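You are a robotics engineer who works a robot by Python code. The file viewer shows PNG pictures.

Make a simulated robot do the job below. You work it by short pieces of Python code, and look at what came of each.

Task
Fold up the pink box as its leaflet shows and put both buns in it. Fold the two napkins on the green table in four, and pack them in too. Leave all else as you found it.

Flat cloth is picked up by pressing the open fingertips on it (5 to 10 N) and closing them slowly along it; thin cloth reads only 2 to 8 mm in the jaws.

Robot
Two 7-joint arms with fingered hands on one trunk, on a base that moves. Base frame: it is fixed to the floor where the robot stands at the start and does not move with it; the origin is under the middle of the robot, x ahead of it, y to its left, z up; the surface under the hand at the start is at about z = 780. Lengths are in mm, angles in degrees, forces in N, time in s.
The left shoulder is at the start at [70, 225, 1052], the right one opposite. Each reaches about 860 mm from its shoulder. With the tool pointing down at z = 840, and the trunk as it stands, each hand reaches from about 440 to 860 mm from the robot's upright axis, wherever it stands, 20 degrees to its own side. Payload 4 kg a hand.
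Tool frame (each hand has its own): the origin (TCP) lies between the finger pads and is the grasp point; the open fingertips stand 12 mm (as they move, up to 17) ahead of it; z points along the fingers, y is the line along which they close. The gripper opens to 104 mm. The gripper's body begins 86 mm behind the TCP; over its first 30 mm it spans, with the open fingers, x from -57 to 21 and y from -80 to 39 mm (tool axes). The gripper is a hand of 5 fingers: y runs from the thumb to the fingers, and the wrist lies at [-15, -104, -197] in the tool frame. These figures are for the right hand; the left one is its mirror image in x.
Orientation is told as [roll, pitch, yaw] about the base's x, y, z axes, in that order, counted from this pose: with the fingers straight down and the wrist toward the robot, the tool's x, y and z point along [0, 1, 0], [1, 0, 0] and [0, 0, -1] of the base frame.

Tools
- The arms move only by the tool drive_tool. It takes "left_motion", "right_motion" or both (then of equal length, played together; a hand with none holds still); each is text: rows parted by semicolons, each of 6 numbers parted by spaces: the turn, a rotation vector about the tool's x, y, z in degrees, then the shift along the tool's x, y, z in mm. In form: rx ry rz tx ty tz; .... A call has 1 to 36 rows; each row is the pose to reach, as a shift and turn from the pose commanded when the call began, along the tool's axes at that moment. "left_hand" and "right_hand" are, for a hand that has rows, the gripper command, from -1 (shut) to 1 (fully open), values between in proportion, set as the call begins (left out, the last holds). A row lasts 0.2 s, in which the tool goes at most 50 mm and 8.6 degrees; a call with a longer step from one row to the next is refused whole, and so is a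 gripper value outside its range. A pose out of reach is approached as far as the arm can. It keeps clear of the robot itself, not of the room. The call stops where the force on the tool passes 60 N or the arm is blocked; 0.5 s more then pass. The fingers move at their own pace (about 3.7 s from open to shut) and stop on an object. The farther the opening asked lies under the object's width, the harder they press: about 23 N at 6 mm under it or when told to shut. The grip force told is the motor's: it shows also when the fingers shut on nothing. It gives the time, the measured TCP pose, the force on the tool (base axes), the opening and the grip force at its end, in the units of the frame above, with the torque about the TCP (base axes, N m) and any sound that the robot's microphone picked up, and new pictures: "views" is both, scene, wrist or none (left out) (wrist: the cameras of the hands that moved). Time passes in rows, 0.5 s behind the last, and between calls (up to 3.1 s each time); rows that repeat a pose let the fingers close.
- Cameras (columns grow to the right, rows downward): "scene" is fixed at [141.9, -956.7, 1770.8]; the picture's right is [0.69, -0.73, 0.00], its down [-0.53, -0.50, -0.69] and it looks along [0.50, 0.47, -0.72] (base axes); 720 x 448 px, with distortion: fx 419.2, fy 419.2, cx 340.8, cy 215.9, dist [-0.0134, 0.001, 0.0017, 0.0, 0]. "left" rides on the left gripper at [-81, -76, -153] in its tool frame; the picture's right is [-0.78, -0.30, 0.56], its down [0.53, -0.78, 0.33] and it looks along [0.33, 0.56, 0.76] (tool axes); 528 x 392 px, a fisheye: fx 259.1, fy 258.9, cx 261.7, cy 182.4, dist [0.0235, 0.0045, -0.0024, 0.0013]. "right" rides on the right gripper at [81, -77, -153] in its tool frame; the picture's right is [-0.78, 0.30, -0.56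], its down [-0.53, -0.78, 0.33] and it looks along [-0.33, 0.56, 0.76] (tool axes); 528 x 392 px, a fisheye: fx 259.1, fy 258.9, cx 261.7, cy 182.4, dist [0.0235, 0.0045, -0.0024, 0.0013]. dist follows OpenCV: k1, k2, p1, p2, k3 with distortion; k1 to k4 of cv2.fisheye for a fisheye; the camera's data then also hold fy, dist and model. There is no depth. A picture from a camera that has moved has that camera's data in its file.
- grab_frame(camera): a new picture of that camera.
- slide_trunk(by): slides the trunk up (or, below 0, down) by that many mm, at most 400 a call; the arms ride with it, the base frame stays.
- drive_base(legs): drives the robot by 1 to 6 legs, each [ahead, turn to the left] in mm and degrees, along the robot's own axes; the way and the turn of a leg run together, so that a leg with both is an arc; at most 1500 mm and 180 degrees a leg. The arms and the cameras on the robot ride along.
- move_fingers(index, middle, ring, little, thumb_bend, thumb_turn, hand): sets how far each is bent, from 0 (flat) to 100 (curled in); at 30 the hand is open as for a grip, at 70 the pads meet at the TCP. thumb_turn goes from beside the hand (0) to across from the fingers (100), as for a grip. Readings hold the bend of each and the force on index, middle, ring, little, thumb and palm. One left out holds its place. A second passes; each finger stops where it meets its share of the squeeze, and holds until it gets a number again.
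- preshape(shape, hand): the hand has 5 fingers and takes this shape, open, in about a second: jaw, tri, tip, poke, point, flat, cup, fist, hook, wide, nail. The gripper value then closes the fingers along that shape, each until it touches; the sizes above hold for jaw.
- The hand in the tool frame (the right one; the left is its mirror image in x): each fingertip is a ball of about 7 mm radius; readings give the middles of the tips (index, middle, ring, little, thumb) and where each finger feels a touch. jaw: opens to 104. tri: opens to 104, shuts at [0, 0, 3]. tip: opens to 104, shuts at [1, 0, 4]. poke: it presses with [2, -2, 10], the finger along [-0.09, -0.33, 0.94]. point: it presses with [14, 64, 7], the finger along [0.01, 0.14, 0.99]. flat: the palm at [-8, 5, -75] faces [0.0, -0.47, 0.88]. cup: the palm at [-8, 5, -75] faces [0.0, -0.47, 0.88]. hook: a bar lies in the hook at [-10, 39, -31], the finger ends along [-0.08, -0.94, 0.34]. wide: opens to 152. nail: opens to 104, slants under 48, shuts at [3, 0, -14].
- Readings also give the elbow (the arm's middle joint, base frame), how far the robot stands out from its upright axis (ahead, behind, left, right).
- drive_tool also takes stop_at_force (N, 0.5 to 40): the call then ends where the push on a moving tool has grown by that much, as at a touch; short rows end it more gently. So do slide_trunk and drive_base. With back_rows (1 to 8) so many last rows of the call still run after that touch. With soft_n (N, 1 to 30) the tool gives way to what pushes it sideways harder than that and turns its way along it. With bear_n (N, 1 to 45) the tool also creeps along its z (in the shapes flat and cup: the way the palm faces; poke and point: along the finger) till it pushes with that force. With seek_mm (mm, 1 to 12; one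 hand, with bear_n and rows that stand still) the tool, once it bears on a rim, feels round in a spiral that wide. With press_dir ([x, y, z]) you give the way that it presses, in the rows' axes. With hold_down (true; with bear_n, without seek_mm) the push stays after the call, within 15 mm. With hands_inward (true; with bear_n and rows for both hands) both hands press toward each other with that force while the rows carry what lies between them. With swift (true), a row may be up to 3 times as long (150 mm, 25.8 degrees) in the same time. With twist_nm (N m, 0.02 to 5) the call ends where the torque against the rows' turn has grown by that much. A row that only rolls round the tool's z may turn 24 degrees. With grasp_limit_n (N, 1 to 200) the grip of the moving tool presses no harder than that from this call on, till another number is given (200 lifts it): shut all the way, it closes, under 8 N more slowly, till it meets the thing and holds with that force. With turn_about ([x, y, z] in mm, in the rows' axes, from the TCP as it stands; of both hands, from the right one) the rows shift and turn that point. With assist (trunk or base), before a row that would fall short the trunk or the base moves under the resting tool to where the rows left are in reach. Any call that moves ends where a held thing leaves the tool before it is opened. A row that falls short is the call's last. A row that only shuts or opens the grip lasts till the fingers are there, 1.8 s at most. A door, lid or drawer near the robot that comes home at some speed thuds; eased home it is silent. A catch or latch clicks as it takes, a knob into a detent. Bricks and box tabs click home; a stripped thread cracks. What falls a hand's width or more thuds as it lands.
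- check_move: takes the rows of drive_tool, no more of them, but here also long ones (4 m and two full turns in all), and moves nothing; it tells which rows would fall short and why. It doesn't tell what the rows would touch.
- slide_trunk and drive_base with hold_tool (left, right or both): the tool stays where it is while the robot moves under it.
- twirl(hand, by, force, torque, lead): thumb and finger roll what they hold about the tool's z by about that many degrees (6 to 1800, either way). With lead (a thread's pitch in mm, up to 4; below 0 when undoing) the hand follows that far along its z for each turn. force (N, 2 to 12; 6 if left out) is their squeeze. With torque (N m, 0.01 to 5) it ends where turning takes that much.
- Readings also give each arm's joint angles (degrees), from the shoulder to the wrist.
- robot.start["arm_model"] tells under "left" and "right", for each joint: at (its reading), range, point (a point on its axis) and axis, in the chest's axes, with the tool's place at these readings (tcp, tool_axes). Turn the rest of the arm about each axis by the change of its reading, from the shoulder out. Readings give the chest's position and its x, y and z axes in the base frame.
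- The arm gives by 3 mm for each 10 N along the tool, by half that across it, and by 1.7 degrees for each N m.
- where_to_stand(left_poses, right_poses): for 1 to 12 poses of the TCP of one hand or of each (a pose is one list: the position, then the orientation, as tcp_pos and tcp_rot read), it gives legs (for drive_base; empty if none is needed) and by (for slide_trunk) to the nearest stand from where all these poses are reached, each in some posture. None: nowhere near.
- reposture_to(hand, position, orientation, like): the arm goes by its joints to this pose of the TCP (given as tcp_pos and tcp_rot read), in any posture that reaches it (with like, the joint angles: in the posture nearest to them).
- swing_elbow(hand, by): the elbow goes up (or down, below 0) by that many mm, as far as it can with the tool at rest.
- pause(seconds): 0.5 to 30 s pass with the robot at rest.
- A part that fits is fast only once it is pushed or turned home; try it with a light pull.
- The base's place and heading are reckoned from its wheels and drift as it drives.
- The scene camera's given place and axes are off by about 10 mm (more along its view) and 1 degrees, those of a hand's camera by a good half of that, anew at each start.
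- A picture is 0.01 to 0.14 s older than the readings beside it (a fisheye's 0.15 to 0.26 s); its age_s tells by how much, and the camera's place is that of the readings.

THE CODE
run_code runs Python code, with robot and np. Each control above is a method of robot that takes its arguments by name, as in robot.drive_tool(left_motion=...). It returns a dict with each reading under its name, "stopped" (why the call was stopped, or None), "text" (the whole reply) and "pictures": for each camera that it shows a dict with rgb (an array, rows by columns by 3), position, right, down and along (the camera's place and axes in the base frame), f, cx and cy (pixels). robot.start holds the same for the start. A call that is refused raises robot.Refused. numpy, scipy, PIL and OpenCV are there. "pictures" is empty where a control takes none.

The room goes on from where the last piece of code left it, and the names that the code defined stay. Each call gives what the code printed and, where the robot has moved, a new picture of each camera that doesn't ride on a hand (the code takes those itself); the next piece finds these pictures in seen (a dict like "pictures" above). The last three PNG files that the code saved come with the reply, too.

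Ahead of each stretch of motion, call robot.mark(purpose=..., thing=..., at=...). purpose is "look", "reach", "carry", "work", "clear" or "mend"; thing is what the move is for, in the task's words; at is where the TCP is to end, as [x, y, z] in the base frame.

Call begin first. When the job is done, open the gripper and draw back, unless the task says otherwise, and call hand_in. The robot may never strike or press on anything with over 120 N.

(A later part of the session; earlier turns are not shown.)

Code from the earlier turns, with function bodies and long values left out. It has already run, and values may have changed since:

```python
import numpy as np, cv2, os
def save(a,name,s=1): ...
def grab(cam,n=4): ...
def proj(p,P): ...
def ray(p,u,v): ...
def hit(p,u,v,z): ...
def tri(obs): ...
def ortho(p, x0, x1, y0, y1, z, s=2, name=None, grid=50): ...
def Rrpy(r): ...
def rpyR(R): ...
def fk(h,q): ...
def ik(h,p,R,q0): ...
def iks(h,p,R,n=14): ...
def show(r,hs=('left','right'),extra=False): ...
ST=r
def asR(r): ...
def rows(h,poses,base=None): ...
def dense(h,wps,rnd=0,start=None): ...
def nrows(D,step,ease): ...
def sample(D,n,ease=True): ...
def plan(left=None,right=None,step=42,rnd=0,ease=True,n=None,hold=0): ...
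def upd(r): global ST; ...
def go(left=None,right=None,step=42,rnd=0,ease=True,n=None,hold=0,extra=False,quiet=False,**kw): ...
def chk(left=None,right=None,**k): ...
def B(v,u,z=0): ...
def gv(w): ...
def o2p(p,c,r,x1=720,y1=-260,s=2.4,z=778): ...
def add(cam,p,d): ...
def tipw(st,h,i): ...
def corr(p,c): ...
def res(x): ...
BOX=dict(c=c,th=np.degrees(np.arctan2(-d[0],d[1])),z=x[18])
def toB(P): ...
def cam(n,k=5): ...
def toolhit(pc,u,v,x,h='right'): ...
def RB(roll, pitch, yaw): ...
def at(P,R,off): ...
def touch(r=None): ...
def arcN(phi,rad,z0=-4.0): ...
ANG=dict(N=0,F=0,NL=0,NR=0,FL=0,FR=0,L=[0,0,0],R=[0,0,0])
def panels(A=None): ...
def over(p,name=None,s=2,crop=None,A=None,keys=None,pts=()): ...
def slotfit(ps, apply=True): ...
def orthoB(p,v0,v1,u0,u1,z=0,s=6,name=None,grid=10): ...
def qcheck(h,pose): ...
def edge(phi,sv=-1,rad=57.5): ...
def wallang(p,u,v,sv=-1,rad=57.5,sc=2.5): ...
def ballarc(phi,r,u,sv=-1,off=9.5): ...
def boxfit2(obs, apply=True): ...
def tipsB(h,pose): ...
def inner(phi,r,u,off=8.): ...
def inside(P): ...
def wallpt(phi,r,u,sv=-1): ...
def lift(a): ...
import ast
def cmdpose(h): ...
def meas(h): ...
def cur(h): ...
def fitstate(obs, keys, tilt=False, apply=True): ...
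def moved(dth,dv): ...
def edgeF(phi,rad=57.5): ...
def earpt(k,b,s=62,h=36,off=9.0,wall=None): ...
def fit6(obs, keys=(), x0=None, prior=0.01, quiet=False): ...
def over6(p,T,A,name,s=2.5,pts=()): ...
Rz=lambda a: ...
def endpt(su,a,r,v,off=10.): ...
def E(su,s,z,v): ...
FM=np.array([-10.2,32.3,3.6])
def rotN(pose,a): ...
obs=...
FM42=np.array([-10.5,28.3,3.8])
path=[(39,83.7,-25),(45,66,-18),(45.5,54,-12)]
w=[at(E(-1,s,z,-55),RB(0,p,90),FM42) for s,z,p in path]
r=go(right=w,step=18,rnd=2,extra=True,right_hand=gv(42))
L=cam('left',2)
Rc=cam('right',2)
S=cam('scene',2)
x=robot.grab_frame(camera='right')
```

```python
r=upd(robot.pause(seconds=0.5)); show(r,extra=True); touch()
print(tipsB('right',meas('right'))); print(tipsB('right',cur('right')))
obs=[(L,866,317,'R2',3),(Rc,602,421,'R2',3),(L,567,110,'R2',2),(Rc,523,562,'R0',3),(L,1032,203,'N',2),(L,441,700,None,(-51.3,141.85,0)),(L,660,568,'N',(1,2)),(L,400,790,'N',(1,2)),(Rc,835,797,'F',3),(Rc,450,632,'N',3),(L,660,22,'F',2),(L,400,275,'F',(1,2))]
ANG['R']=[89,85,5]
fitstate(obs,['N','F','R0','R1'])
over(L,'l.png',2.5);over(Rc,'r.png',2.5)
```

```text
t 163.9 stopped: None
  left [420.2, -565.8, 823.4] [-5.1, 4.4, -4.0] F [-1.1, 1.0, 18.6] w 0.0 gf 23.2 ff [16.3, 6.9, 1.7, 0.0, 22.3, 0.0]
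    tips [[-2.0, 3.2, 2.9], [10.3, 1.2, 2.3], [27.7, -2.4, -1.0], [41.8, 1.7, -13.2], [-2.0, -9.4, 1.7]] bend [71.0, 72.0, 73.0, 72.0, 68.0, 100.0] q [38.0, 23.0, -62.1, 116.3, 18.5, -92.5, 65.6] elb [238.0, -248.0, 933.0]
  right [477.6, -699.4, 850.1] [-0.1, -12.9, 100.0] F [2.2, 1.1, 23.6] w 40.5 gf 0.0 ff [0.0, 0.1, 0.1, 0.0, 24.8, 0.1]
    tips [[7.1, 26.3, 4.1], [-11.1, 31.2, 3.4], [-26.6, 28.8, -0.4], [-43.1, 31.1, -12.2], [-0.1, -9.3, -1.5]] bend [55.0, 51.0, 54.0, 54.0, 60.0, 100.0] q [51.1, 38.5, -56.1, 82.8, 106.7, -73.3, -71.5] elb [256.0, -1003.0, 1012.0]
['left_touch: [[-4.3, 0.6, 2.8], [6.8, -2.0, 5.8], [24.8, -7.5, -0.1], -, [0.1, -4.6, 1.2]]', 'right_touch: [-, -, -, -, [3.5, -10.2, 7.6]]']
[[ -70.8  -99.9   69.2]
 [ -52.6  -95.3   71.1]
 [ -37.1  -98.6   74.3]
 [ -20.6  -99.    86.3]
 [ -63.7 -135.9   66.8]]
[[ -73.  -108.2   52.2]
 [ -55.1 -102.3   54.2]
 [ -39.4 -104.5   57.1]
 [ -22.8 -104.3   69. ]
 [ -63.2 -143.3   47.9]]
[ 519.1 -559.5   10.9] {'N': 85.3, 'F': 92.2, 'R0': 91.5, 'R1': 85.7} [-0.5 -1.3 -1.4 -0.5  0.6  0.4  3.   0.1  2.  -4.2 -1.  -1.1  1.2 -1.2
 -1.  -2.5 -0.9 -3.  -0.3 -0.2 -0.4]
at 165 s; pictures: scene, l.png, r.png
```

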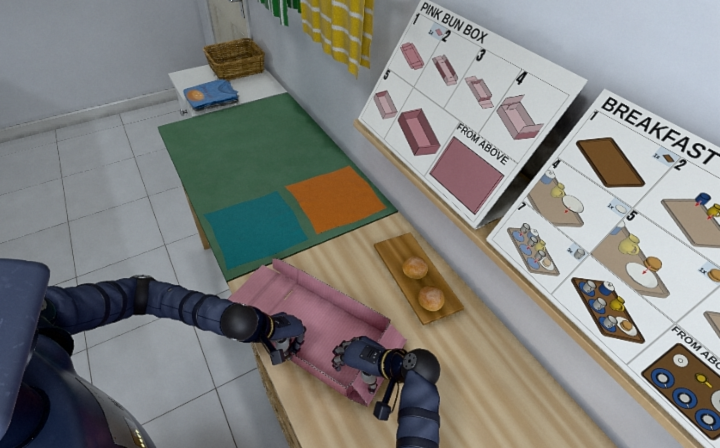

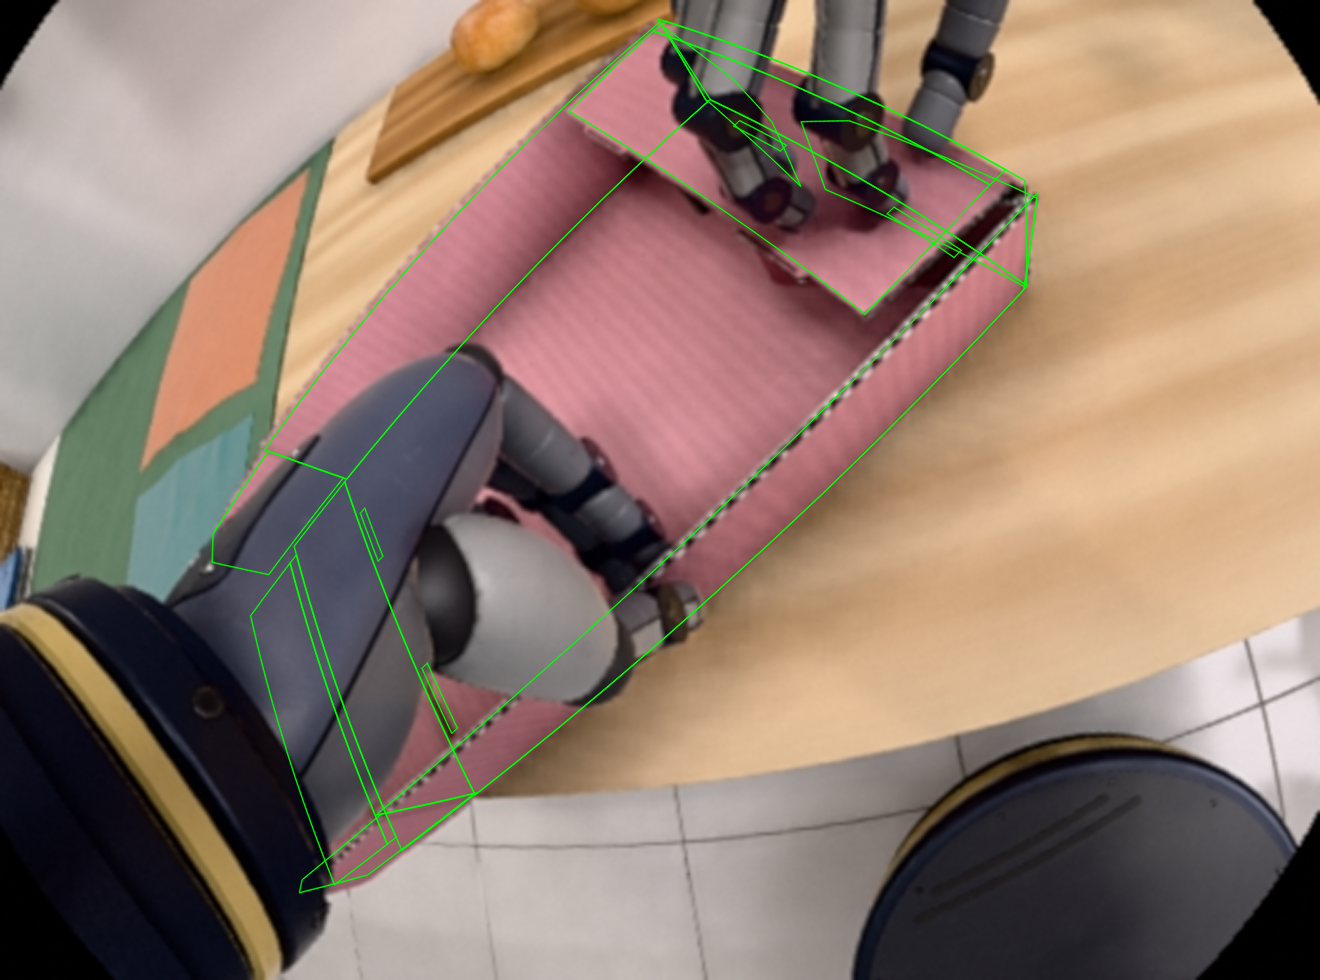

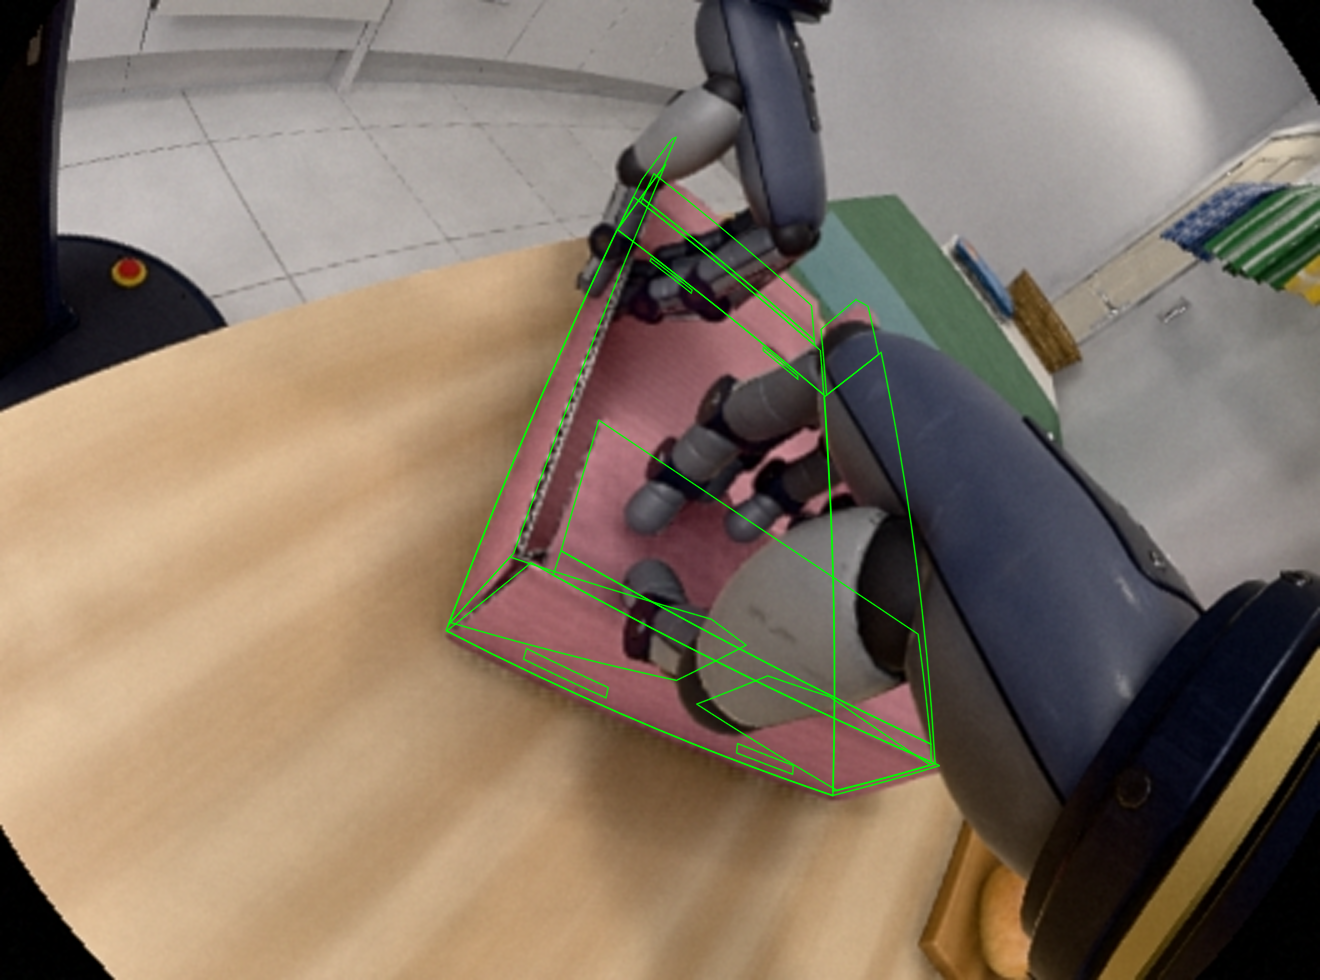

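```python
L=cam('left',1);Rc=cam('right',1);S=cam('scene',1)
save(L['rgb'],'l.png',2.5);save(Rc['rgb'],'r.png',2.5);save(S['rgb'][280:420,300:440],'sz.png',7)
print(robot.check_move(right_motion='0 0 0 0 0 0')['text'])
```

```text
every row is in reach
right fingertips at the last pose, as now bent (base frame): [[465.0, -673.0, 838.0], [479.0, -655.0, 839.0], [498.0, -670.0, 841.0], [514.0, -668.0, 852.0], [477.0, -712.0, 835.0]]
at 168 s; pictures: scene, l.png, r.png, sz.png
```

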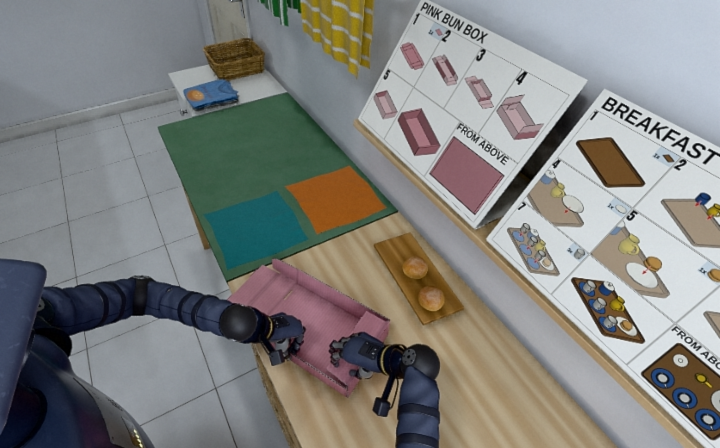

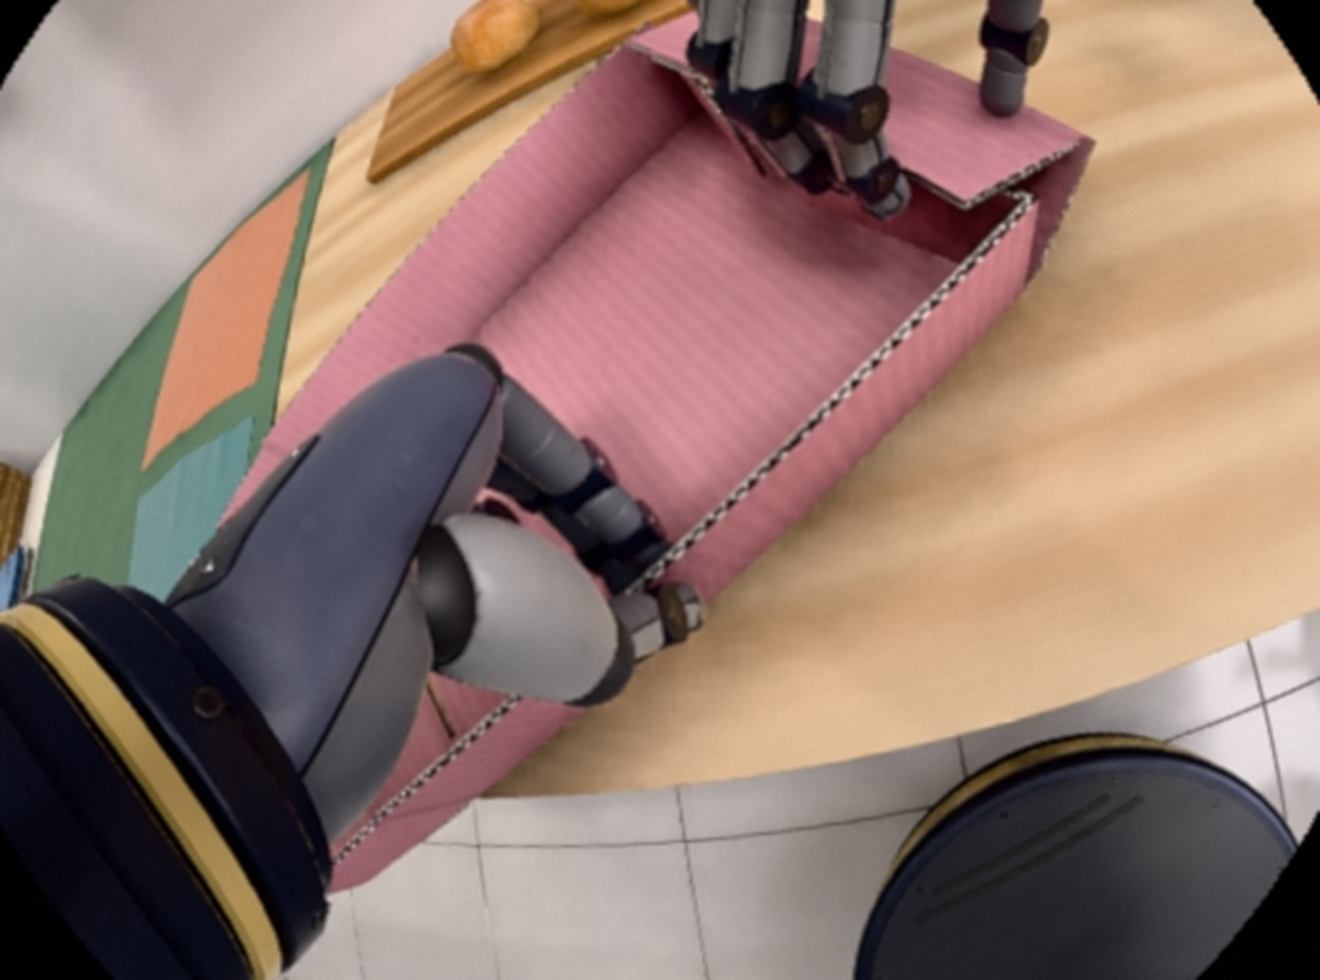

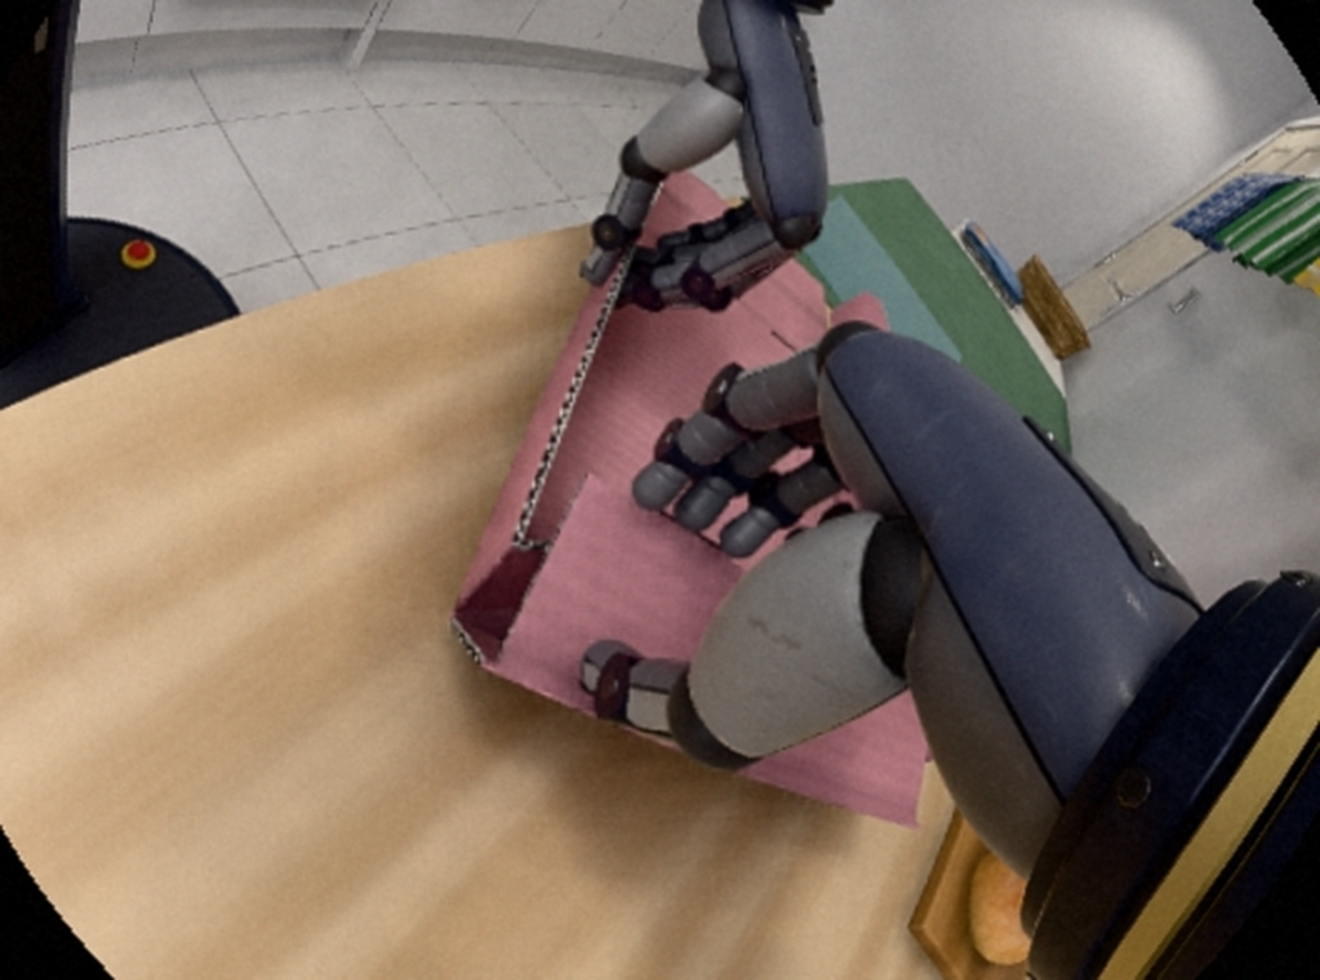

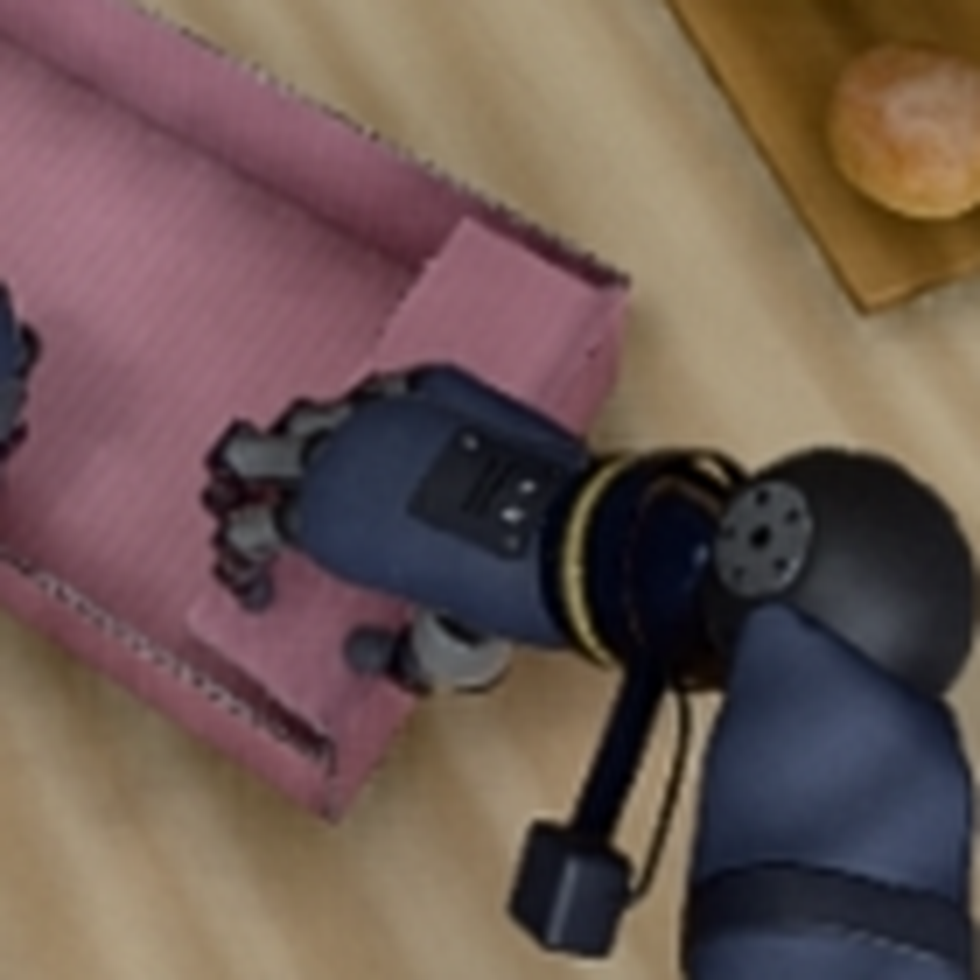

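```python
p0=E(-1,45.5,54,-55)
path=[(42,100,-14),(10,130,-26),(-62,125,-42)]
w=[at(E(-1,s,z,-55),RB(0,p,90),FM) for s,z,p in path]
base=at(B(-55,-102,54)-np.array([.9,4.2,0]),RB(0,-12,89.2),FM42)
base=(np.array([473.06,-691.9,840.5]),Rrpy([0,-12,100.1]))
D=dense('right',w,8,start=base); n=nrows(D,36,True)
robot.mark(purpose='mend',thing='pink box: right inner wall',at=[float(x) for x in w[-1][0]])
r=upd(robot.drive_tool(right_motion=rows('right',sample(D,n),base=base),right_hand=gv(50))); show(r,extra=True)
print(tipsB('right',meas('right')))
L=cam('left',2);Rc=cam('right',2)
ANG['R']=[45,55,0];ANG['NR']=85;ANG['FR']=80;ANG['F']=78;ANG['N']=87
over(L,'l.png',2.5);over(Rc,'r.png',2.5)
```

```text
t 170.1 stopped: None
  left [421.1, -565.7, 823.0] [-5.0, 4.6, -4.0] F [-2.5, 2.9, 19.5] w 0.0 gf 22.9 ff [16.2, 6.4, 1.4, 0.0, 23.1, 0.1]
    tips [[-2.0, 3.2, 2.9], [10.3, 1.2, 2.3], [27.0, -4.0, -1.2], [41.8, 1.7, -13.2], [-1.9, -8.8, 2.2]] bend [71.0, 72.0, 73.0, 72.0, 68.0, 100.0] q [37.9, 23.0, -62.0, 116.5, 18.6, -92.6, 65.5] elb [238.0, -248.0, 933.0]
  right [503.9, -814.7, 881.2] [0.9, -42.7, 100.1] F [1.0, 1.9, -2.1] w 41.8 gf 0.0 ff [0.0, 0.1, 0.0, 0.1, 0.1, 0.1]
    tips [[6.9, 28.1, 4.2], [-11.3, 27.9, 4.1], [-26.6, 28.8, -0.4], [-42.7, 30.1, -11.2], [-0.4, -29.0, 2.1]] bend [54.0, 54.0, 54.0, 54.0, 54.0, 100.0] q [49.4, 37.2, -42.8, 47.5, 132.4, -99.7, -99.1] elb [255.0, -1000.0, 1007.0]
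  > right joints allow a turn about the tool's z of: [270.0, -20.0]
[[ -69.7 -224.2  114.5]
 [ -51.5 -224.5  114.3]
 [ -36.2 -226.9  118. ]
 [ -20.  -233.3  126.6]
 [ -63.  -267.6   77.3]]
at 173 s; pictures: scene, l.png, r.png
```

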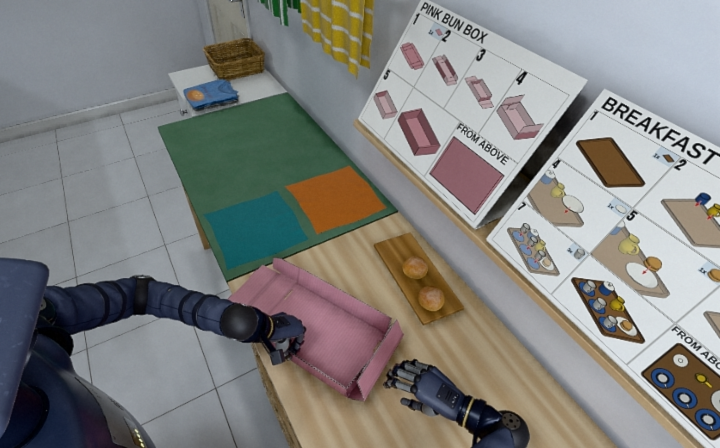

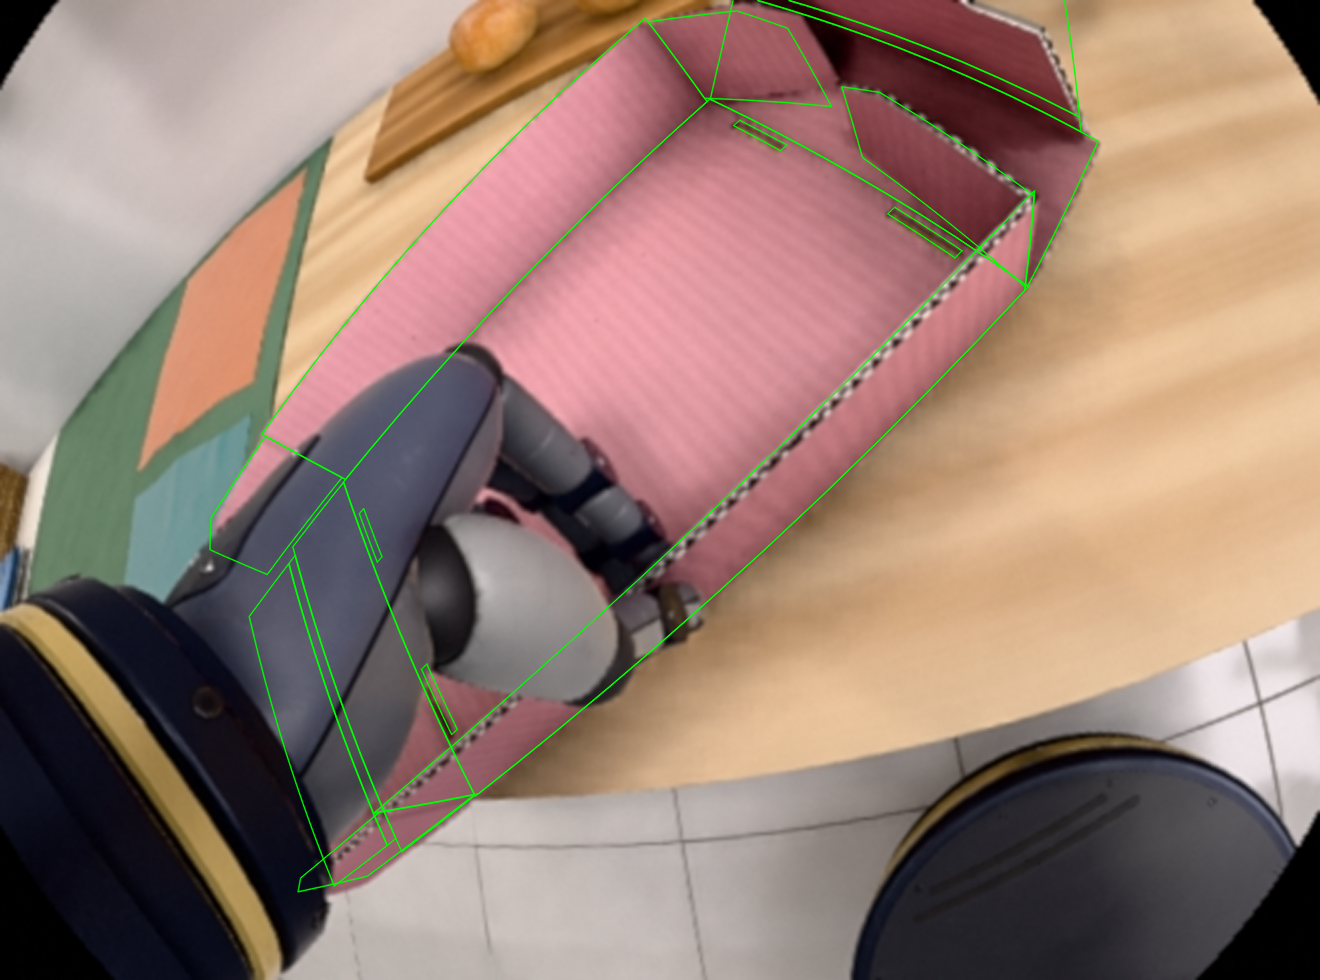

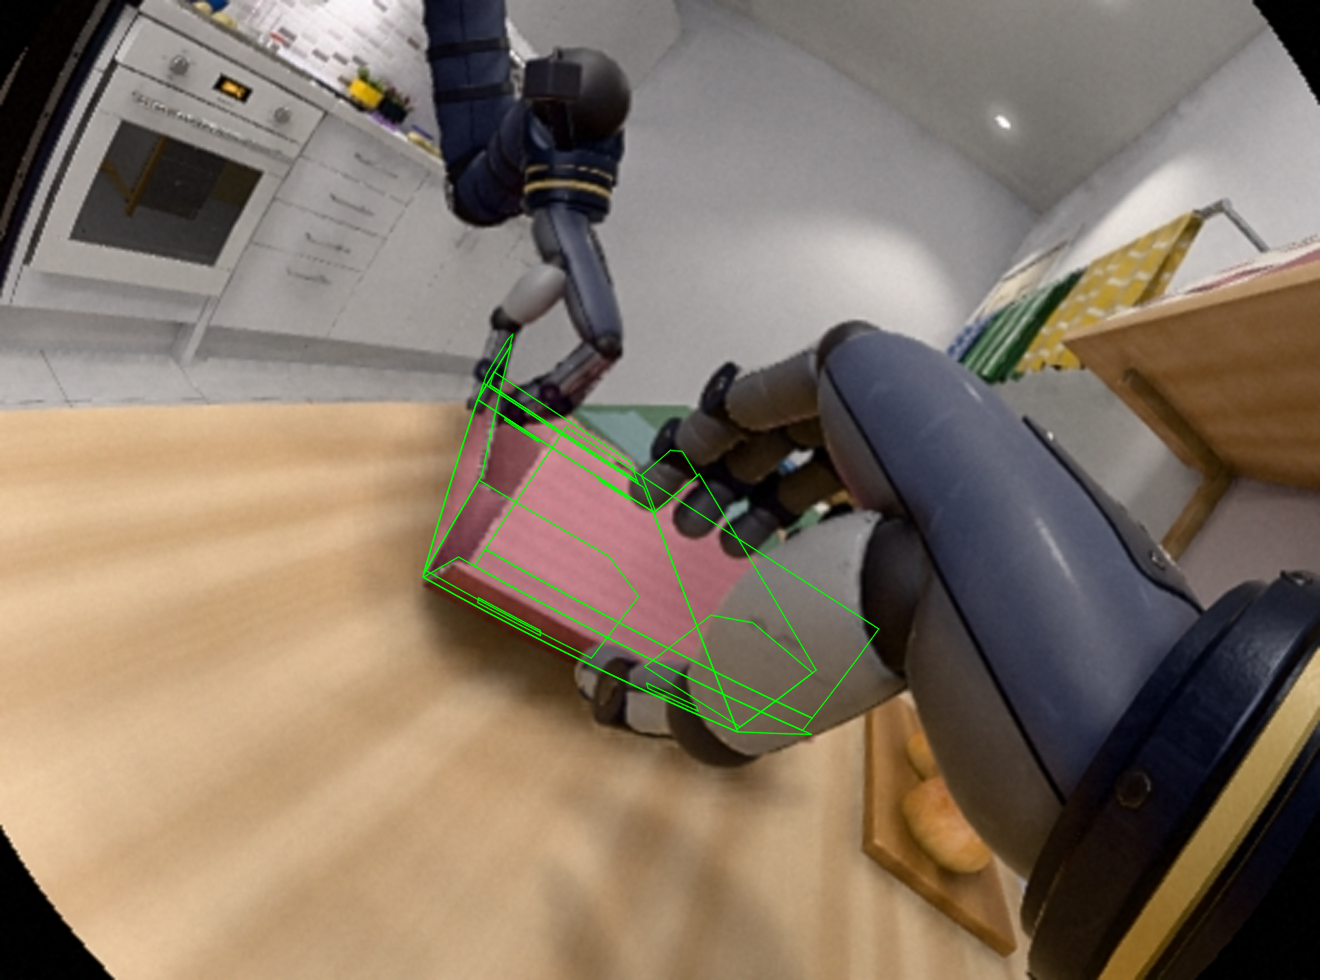

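```python
L=cam('left',3);Rc=cam('right',3)
def tipsnow(h):
    t=robot.check_move(**{h+'_motion':'0 0 0 0 0 0'})['text']
    l=[x for x in t.split('\n') if x.startswith(h+' fingertips')][0]; return np.array(ast.literal_eval(l.split('frame): ')[1]))
W=tipsnow('right'); p,R=meas('right'); print(((W-p)@R).round(1))
print(cmdpose('right')[2])
slotfit([L],apply=False)
obs=[(L,1043,32,'R2',3),(Rc,547,427,'R2',3),(L,1097,143,'R0',3),(Rc,455,562,'R0',3),(L,1032,198,'N',2),(L,441,700,None,(-51.3,141.85,0)),(L,761,134,None,(51.3,-141.85,0)),(L,660,568,'N',(1,2)),(L,400,790,'N',(1,2)),(L,648,20,'F',2),(L,843,87,'NR',3),(L,797,15,'FR',3),(Rc,812,738,'R0',2)]
fitstate(obs,['N','F','R0','R1','NR','FR'])
over(L,'l.png',2.5);over(Rc,'r.png',2.5)
for su in (1,-1): orthoB(L,-110,110,-165,-120,0,6,'o.png')
```

```text
[[  5.9  28.4   3.4]
 [-10.4  27.8   4. ]
 [-26.3  29.2  -0.4]
 [-43.1  30.1 -12.1]
 [  0.3 -28.7   2.3]]
[-0.24901684  0.04633751  0.30669905  0.00870649  0.00744808 -0.00556311]
Traceback (most recent call last):
  File "code81", line 8, in <module>
    slotfit([L],apply=False)
    ~~~~~~~^^^^^^^^^^^^^^^^^
  File "code17", line 49, in slotfit
    s=least_squares(f,np.r_[BOX['c'],np.radians(BOX['th'])]); print(len(src),'slots',np.round(s.x[:2],1),np.round(np.degrees(s.x[2]),2),np.round(s.fun,1))
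  File "code17", line 48, in f
    def f(x): return (src@np.array([[np.cos(x[2]),np.sin(x[2])],[-np.sin(x[2]),np.cos(x[2])]])+x[:2]-dst).ravel()
                      ~~~^~~~~~~~~~~~~~~~~~~~~~~~~~~~~~~~~~~~~~~~~~~~~~~~~~~~~~~~~~~~~~~~~~~~~
ValueError: matmul: Input operand 1 has a mismatch in its core dimension 0, with gufunc signature (n?,k),(k,m?)->(n?,m?) (size 2 is different from 0)
at 180 s; pictures: scene
```

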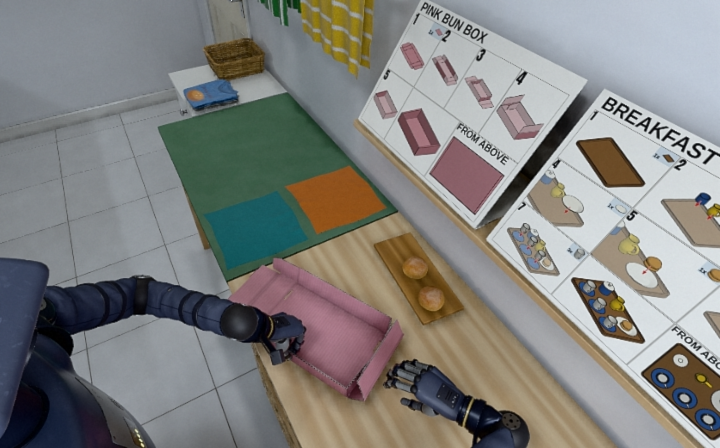

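```python
obs=[(L,1043,32,'R2',3),(Rc,547,427,'R2',3),(L,1097,143,'R0',3),(Rc,455,562,'R0',3),(L,1032,198,'N',2),(L,441,700,None,(-51.3,141.85,0)),(L,761,134,None,(51.3,-141.85,0)),(L,660,568,'N',(1,2)),(L,400,790,'N',(1,2)),(L,648,20,'F',2),(L,843,87,'NR',3),(L,797,15,'FR',3),(Rc,812,738,'R0',2)]
fitstate(obs,['N','F','R0','R1','NR','FR'])
over(L,'l.png',2.5);over(Rc,'r.png',2.5)
orthoB(L,-110,110,-165,-120,0,6,'o.png')
r=upd(robot.pause(seconds=0.5)); show(r,extra=True)
```

```text
[ 518.5 -559.3   10.8] {'N': 86.6, 'F': 77.3, 'R0': 42.2, 'R1': 71.1, 'NR': 84.9, 'FR': 74.6} [-0.5 -0.1  2.5  0.1  1.9  0.5 -0.9 -0.5  1.8 -1.6 -1.3 -0.1 -0.6  0.6
  1.3 -0.8 -1.3 -0.6 -0.1 -0.1  0.1  0.1 -1.4  0.1]
t 182.1 stopped: None
  left [421.3, -566.0, 823.0] [-5.1, 4.6, -4.0] F [-2.1, 2.5, 19.8] w 0.0 gf 23.2 ff [16.3, 6.4, 1.5, 0.1, 22.9, 0.0]
    tips [[-2.0, 3.2, 2.9], [10.3, 1.2, 2.3], [27.0, -4.0, -1.2], [41.8, 1.7, -13.2], [-1.9, -8.8, 2.2]] bend [71.0, 72.0, 73.0, 72.0, 68.0, 100.0] q [38.0, 23.0, -62.0, 116.4, 18.5, -92.6, 65.5] elb [238.0, -248.0, 933.0]
  right [503.8, -815.0, 881.0] [0.9, -42.7, 100.1] F [1.1, 2.1, -2.2] w 41.8 gf 0.0 ff [0.0, 0.0, 0.1, 0.1, 0.1, 0.0]
    tips [[6.9, 28.1, 4.2], [-11.3, 27.9, 4.1], [-26.6, 28.8, -0.4], [-42.7, 30.1, -11.2], [-0.4, -29.0, 2.1]] bend [54.0, 54.0, 54.0, 54.0, 54.0, 100.0] q [49.4, 37.3, -42.8, 47.5, 132.4, -99.7, -99.1] elb [255.0, -1000.0, 1007.0]
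at 183 s; pictures: scene, l.png, r.png, o.png
```

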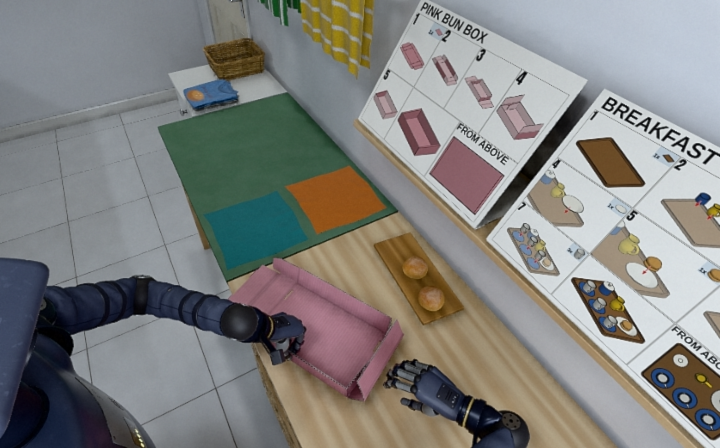

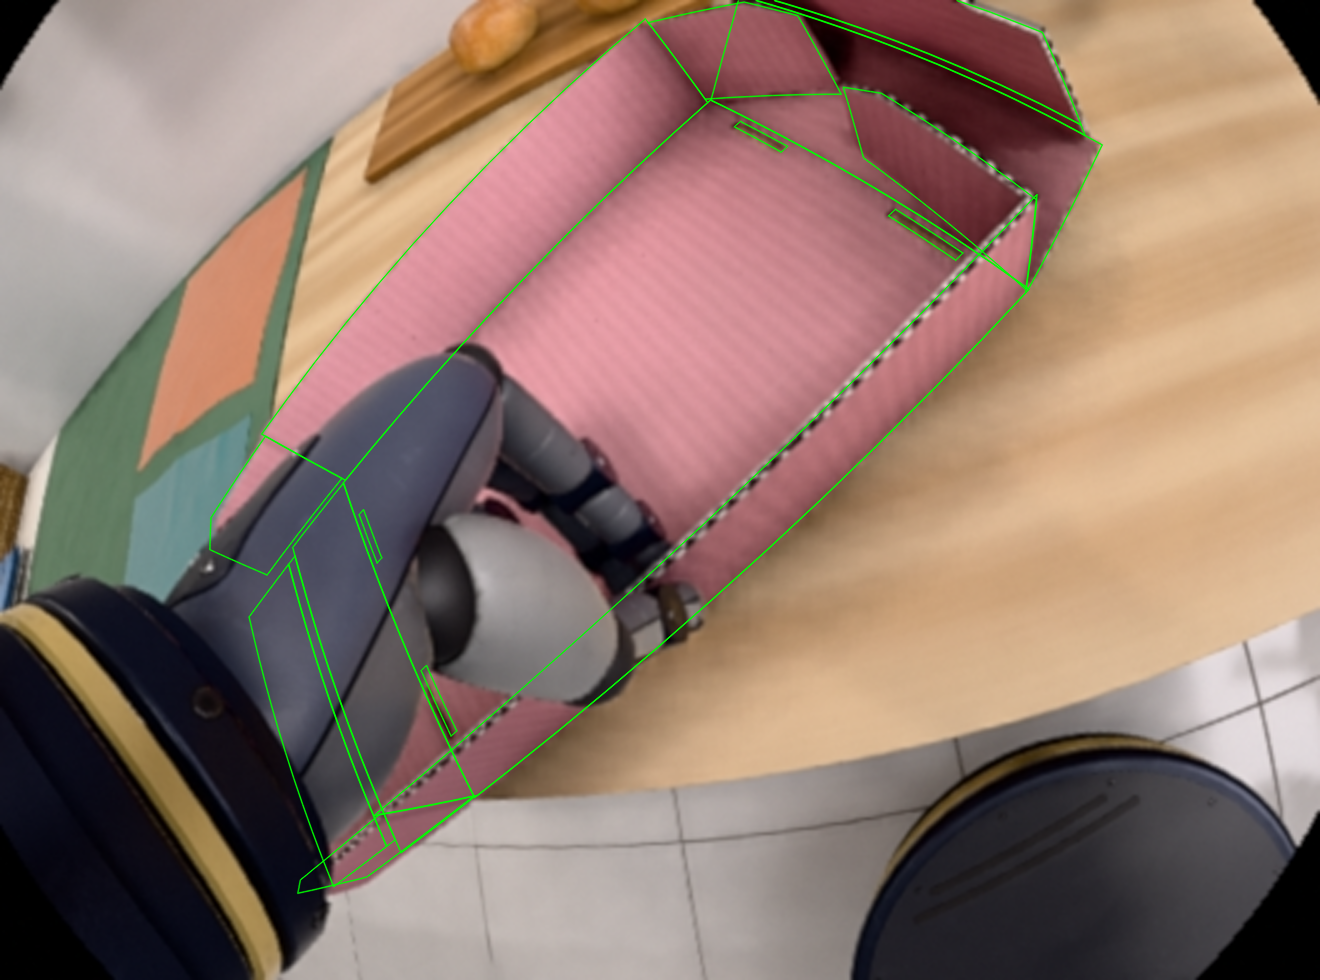

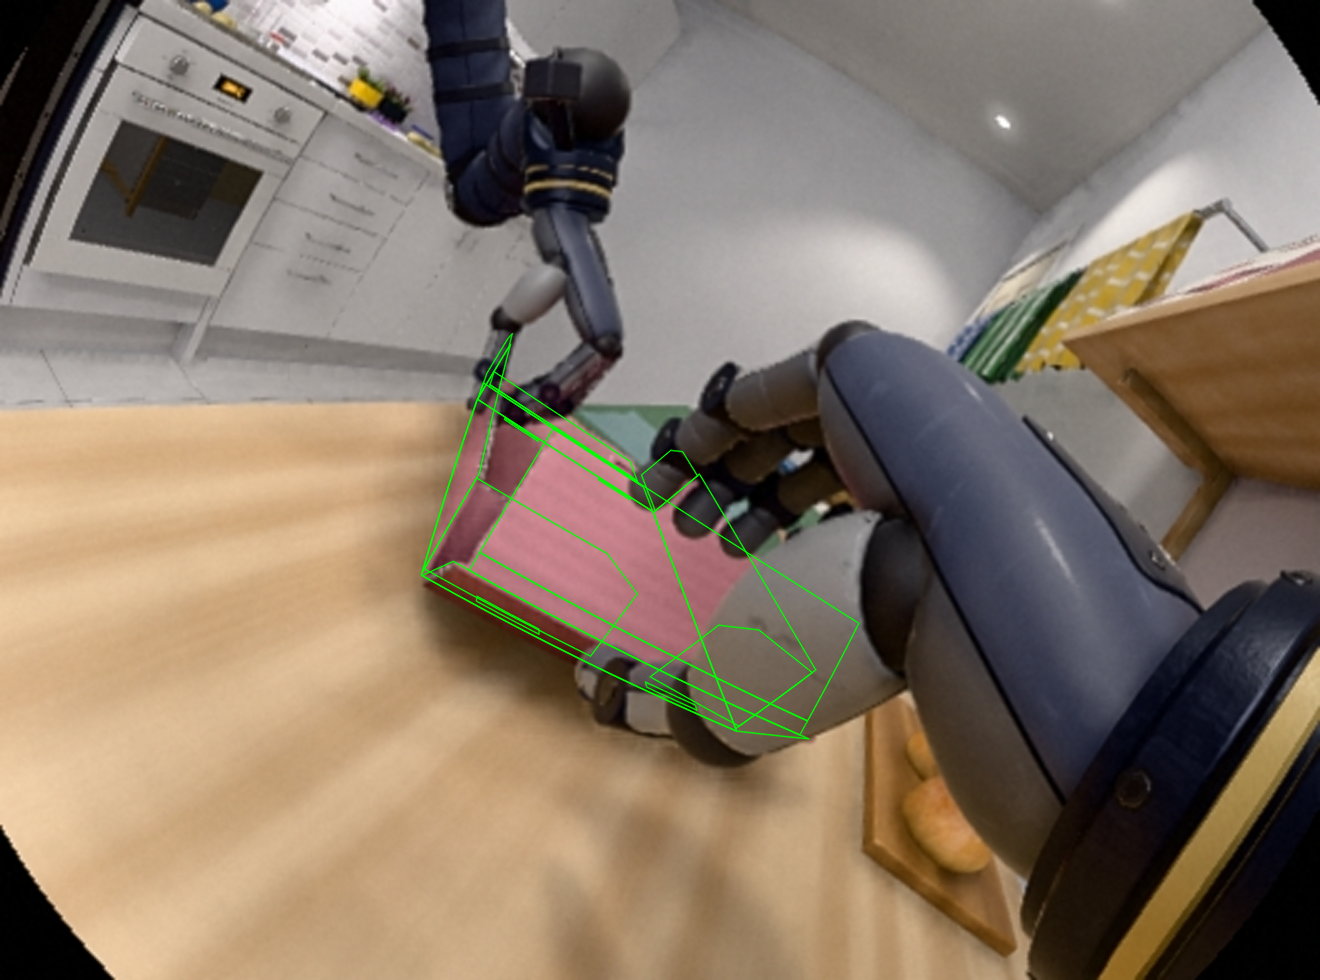

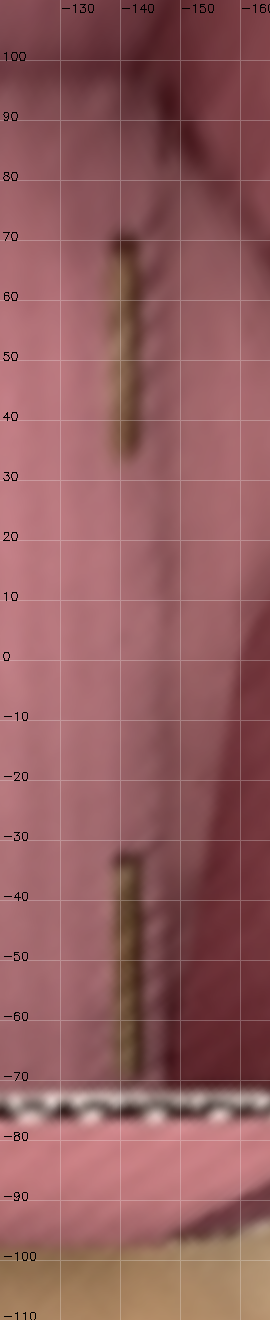

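```python
BOX['c']=BOX['c']+0.6*(B(0,1)-B(0,0))[:2]
TH=np.array([-0.4,-29.0,2.1]); FM42=np.array([-11.3,27.9,4.1])
def PF(s,z,p,v=-55): return at(E(-1,s,z,v),RB(0,p,90),FM42)
def PT(s,z,p,v=-66): return at(E(-1,s,z,v),RB(0,p,90),TH)
w=[PF(-54,90,-44),PF(-30,80,-45),PF(0,79,-45),PT(-26,39,-45),PT(-14.5,43,-41)]
for x in w: print(tipsB('right',x)[[1,4]].tolist())
chk(right=w,step=18,rnd=3)
robot.mark(purpose='work',thing='pink box: roll the right inner wall over',at=[float(x) for x in w[-1][0]])
r=go(right=w,step=18,rnd=3,extra=True); show(r,['left']); touch()
print(tipsB('right',meas('right')))
L=cam('left',1);Rc=cam('right',1)
ANG['R']=[84,76,0];ANG['NR']=89;ANG['FR']=88
over(L,'l.png',2.5);over(Rc,'r.png',2.5)
save(np.clip(L['rgb'][:130,210:430].astype(float)*1.3,0,255),'lz.png',6)
```

```text
[[-55.0, -201.5, 90.0], [-65.9, -243.8, 51.9]]
[[-55.0, -177.5, 80.0], [-65.9, -219.1, 41.2]]
[[-55.0, -147.5, 79.0], [-65.9, -189.1, 40.2]]
[[-55.1, -131.9, 77.8], [-66.0, -173.5, 39.0]]
[[-55.1, -117.7, 78.8], [-66.0, -162.0, 43.0]]
every row is in reach
right fingertips at the last pose, as now bent (base frame): [[469.0, -688.0, 862.0], [485.0, -685.0, 862.0], [501.0, -684.0, 866.0], [518.0, -688.0, 875.0], [483.0, -730.0, 825.0]]
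t 187.5 stopped: None
  right [479.0, -710.8, 846.6] [0.2, -40.9, 100.7] F [1.9, -2.4, -2.6] w 42.5 gf 0.1 ff [0.0, 0.8, 0.1, 0.0, 1.1, 0.1]
    tips [[5.1, 27.7, 4.2], [-11.3, 27.9, 4.1], [-26.6, 28.8, -0.4], [-42.7, 30.1, -11.2], [0.4, -30.2, 3.0]] bend [54.0, 53.0, 54.0, 54.0, 53.0, 100.0] q [41.8, 34.5, -45.2, 64.7, 129.3, -83.0, -94.7] elb [237.0, -986.0, 972.0]
  > right joints allow a turn about the tool's z of: [70.0, -90.0]
t 187.5 stopped: None
  left [421.3, -566.2, 823.0] [-5.0, 4.6, -4.0] F [-2.5, 3.1, 20.0] w 0.0 gf 23.3 ff [16.2, 6.5, 1.5, 0.1, 23.0, 0.0]
  > right joints allow a turn about the tool's z of: [70.0, -90.0]
['left_touch: [[-2.8, -1.1, 3.1], [6.8, -2.6, 4.9], [24.9, -9.3, 0.6], -, [0.4, -4.3, 1.9]]', 'right_touch: [-, [-10.7, 27.0, 11.9], -, -, [-0.3, -23.7, 7.3]]']
[[ -72.2 -118.4   78.9]
 [ -55.8 -118.3   79. ]
 [ -40.5 -120.5   83. ]
 [ -24.4 -126.6   91.9]
 [ -67.6 -162.9   41.8]]
at 189 s; pictures: scene, l.png, r.png, lz.png
```

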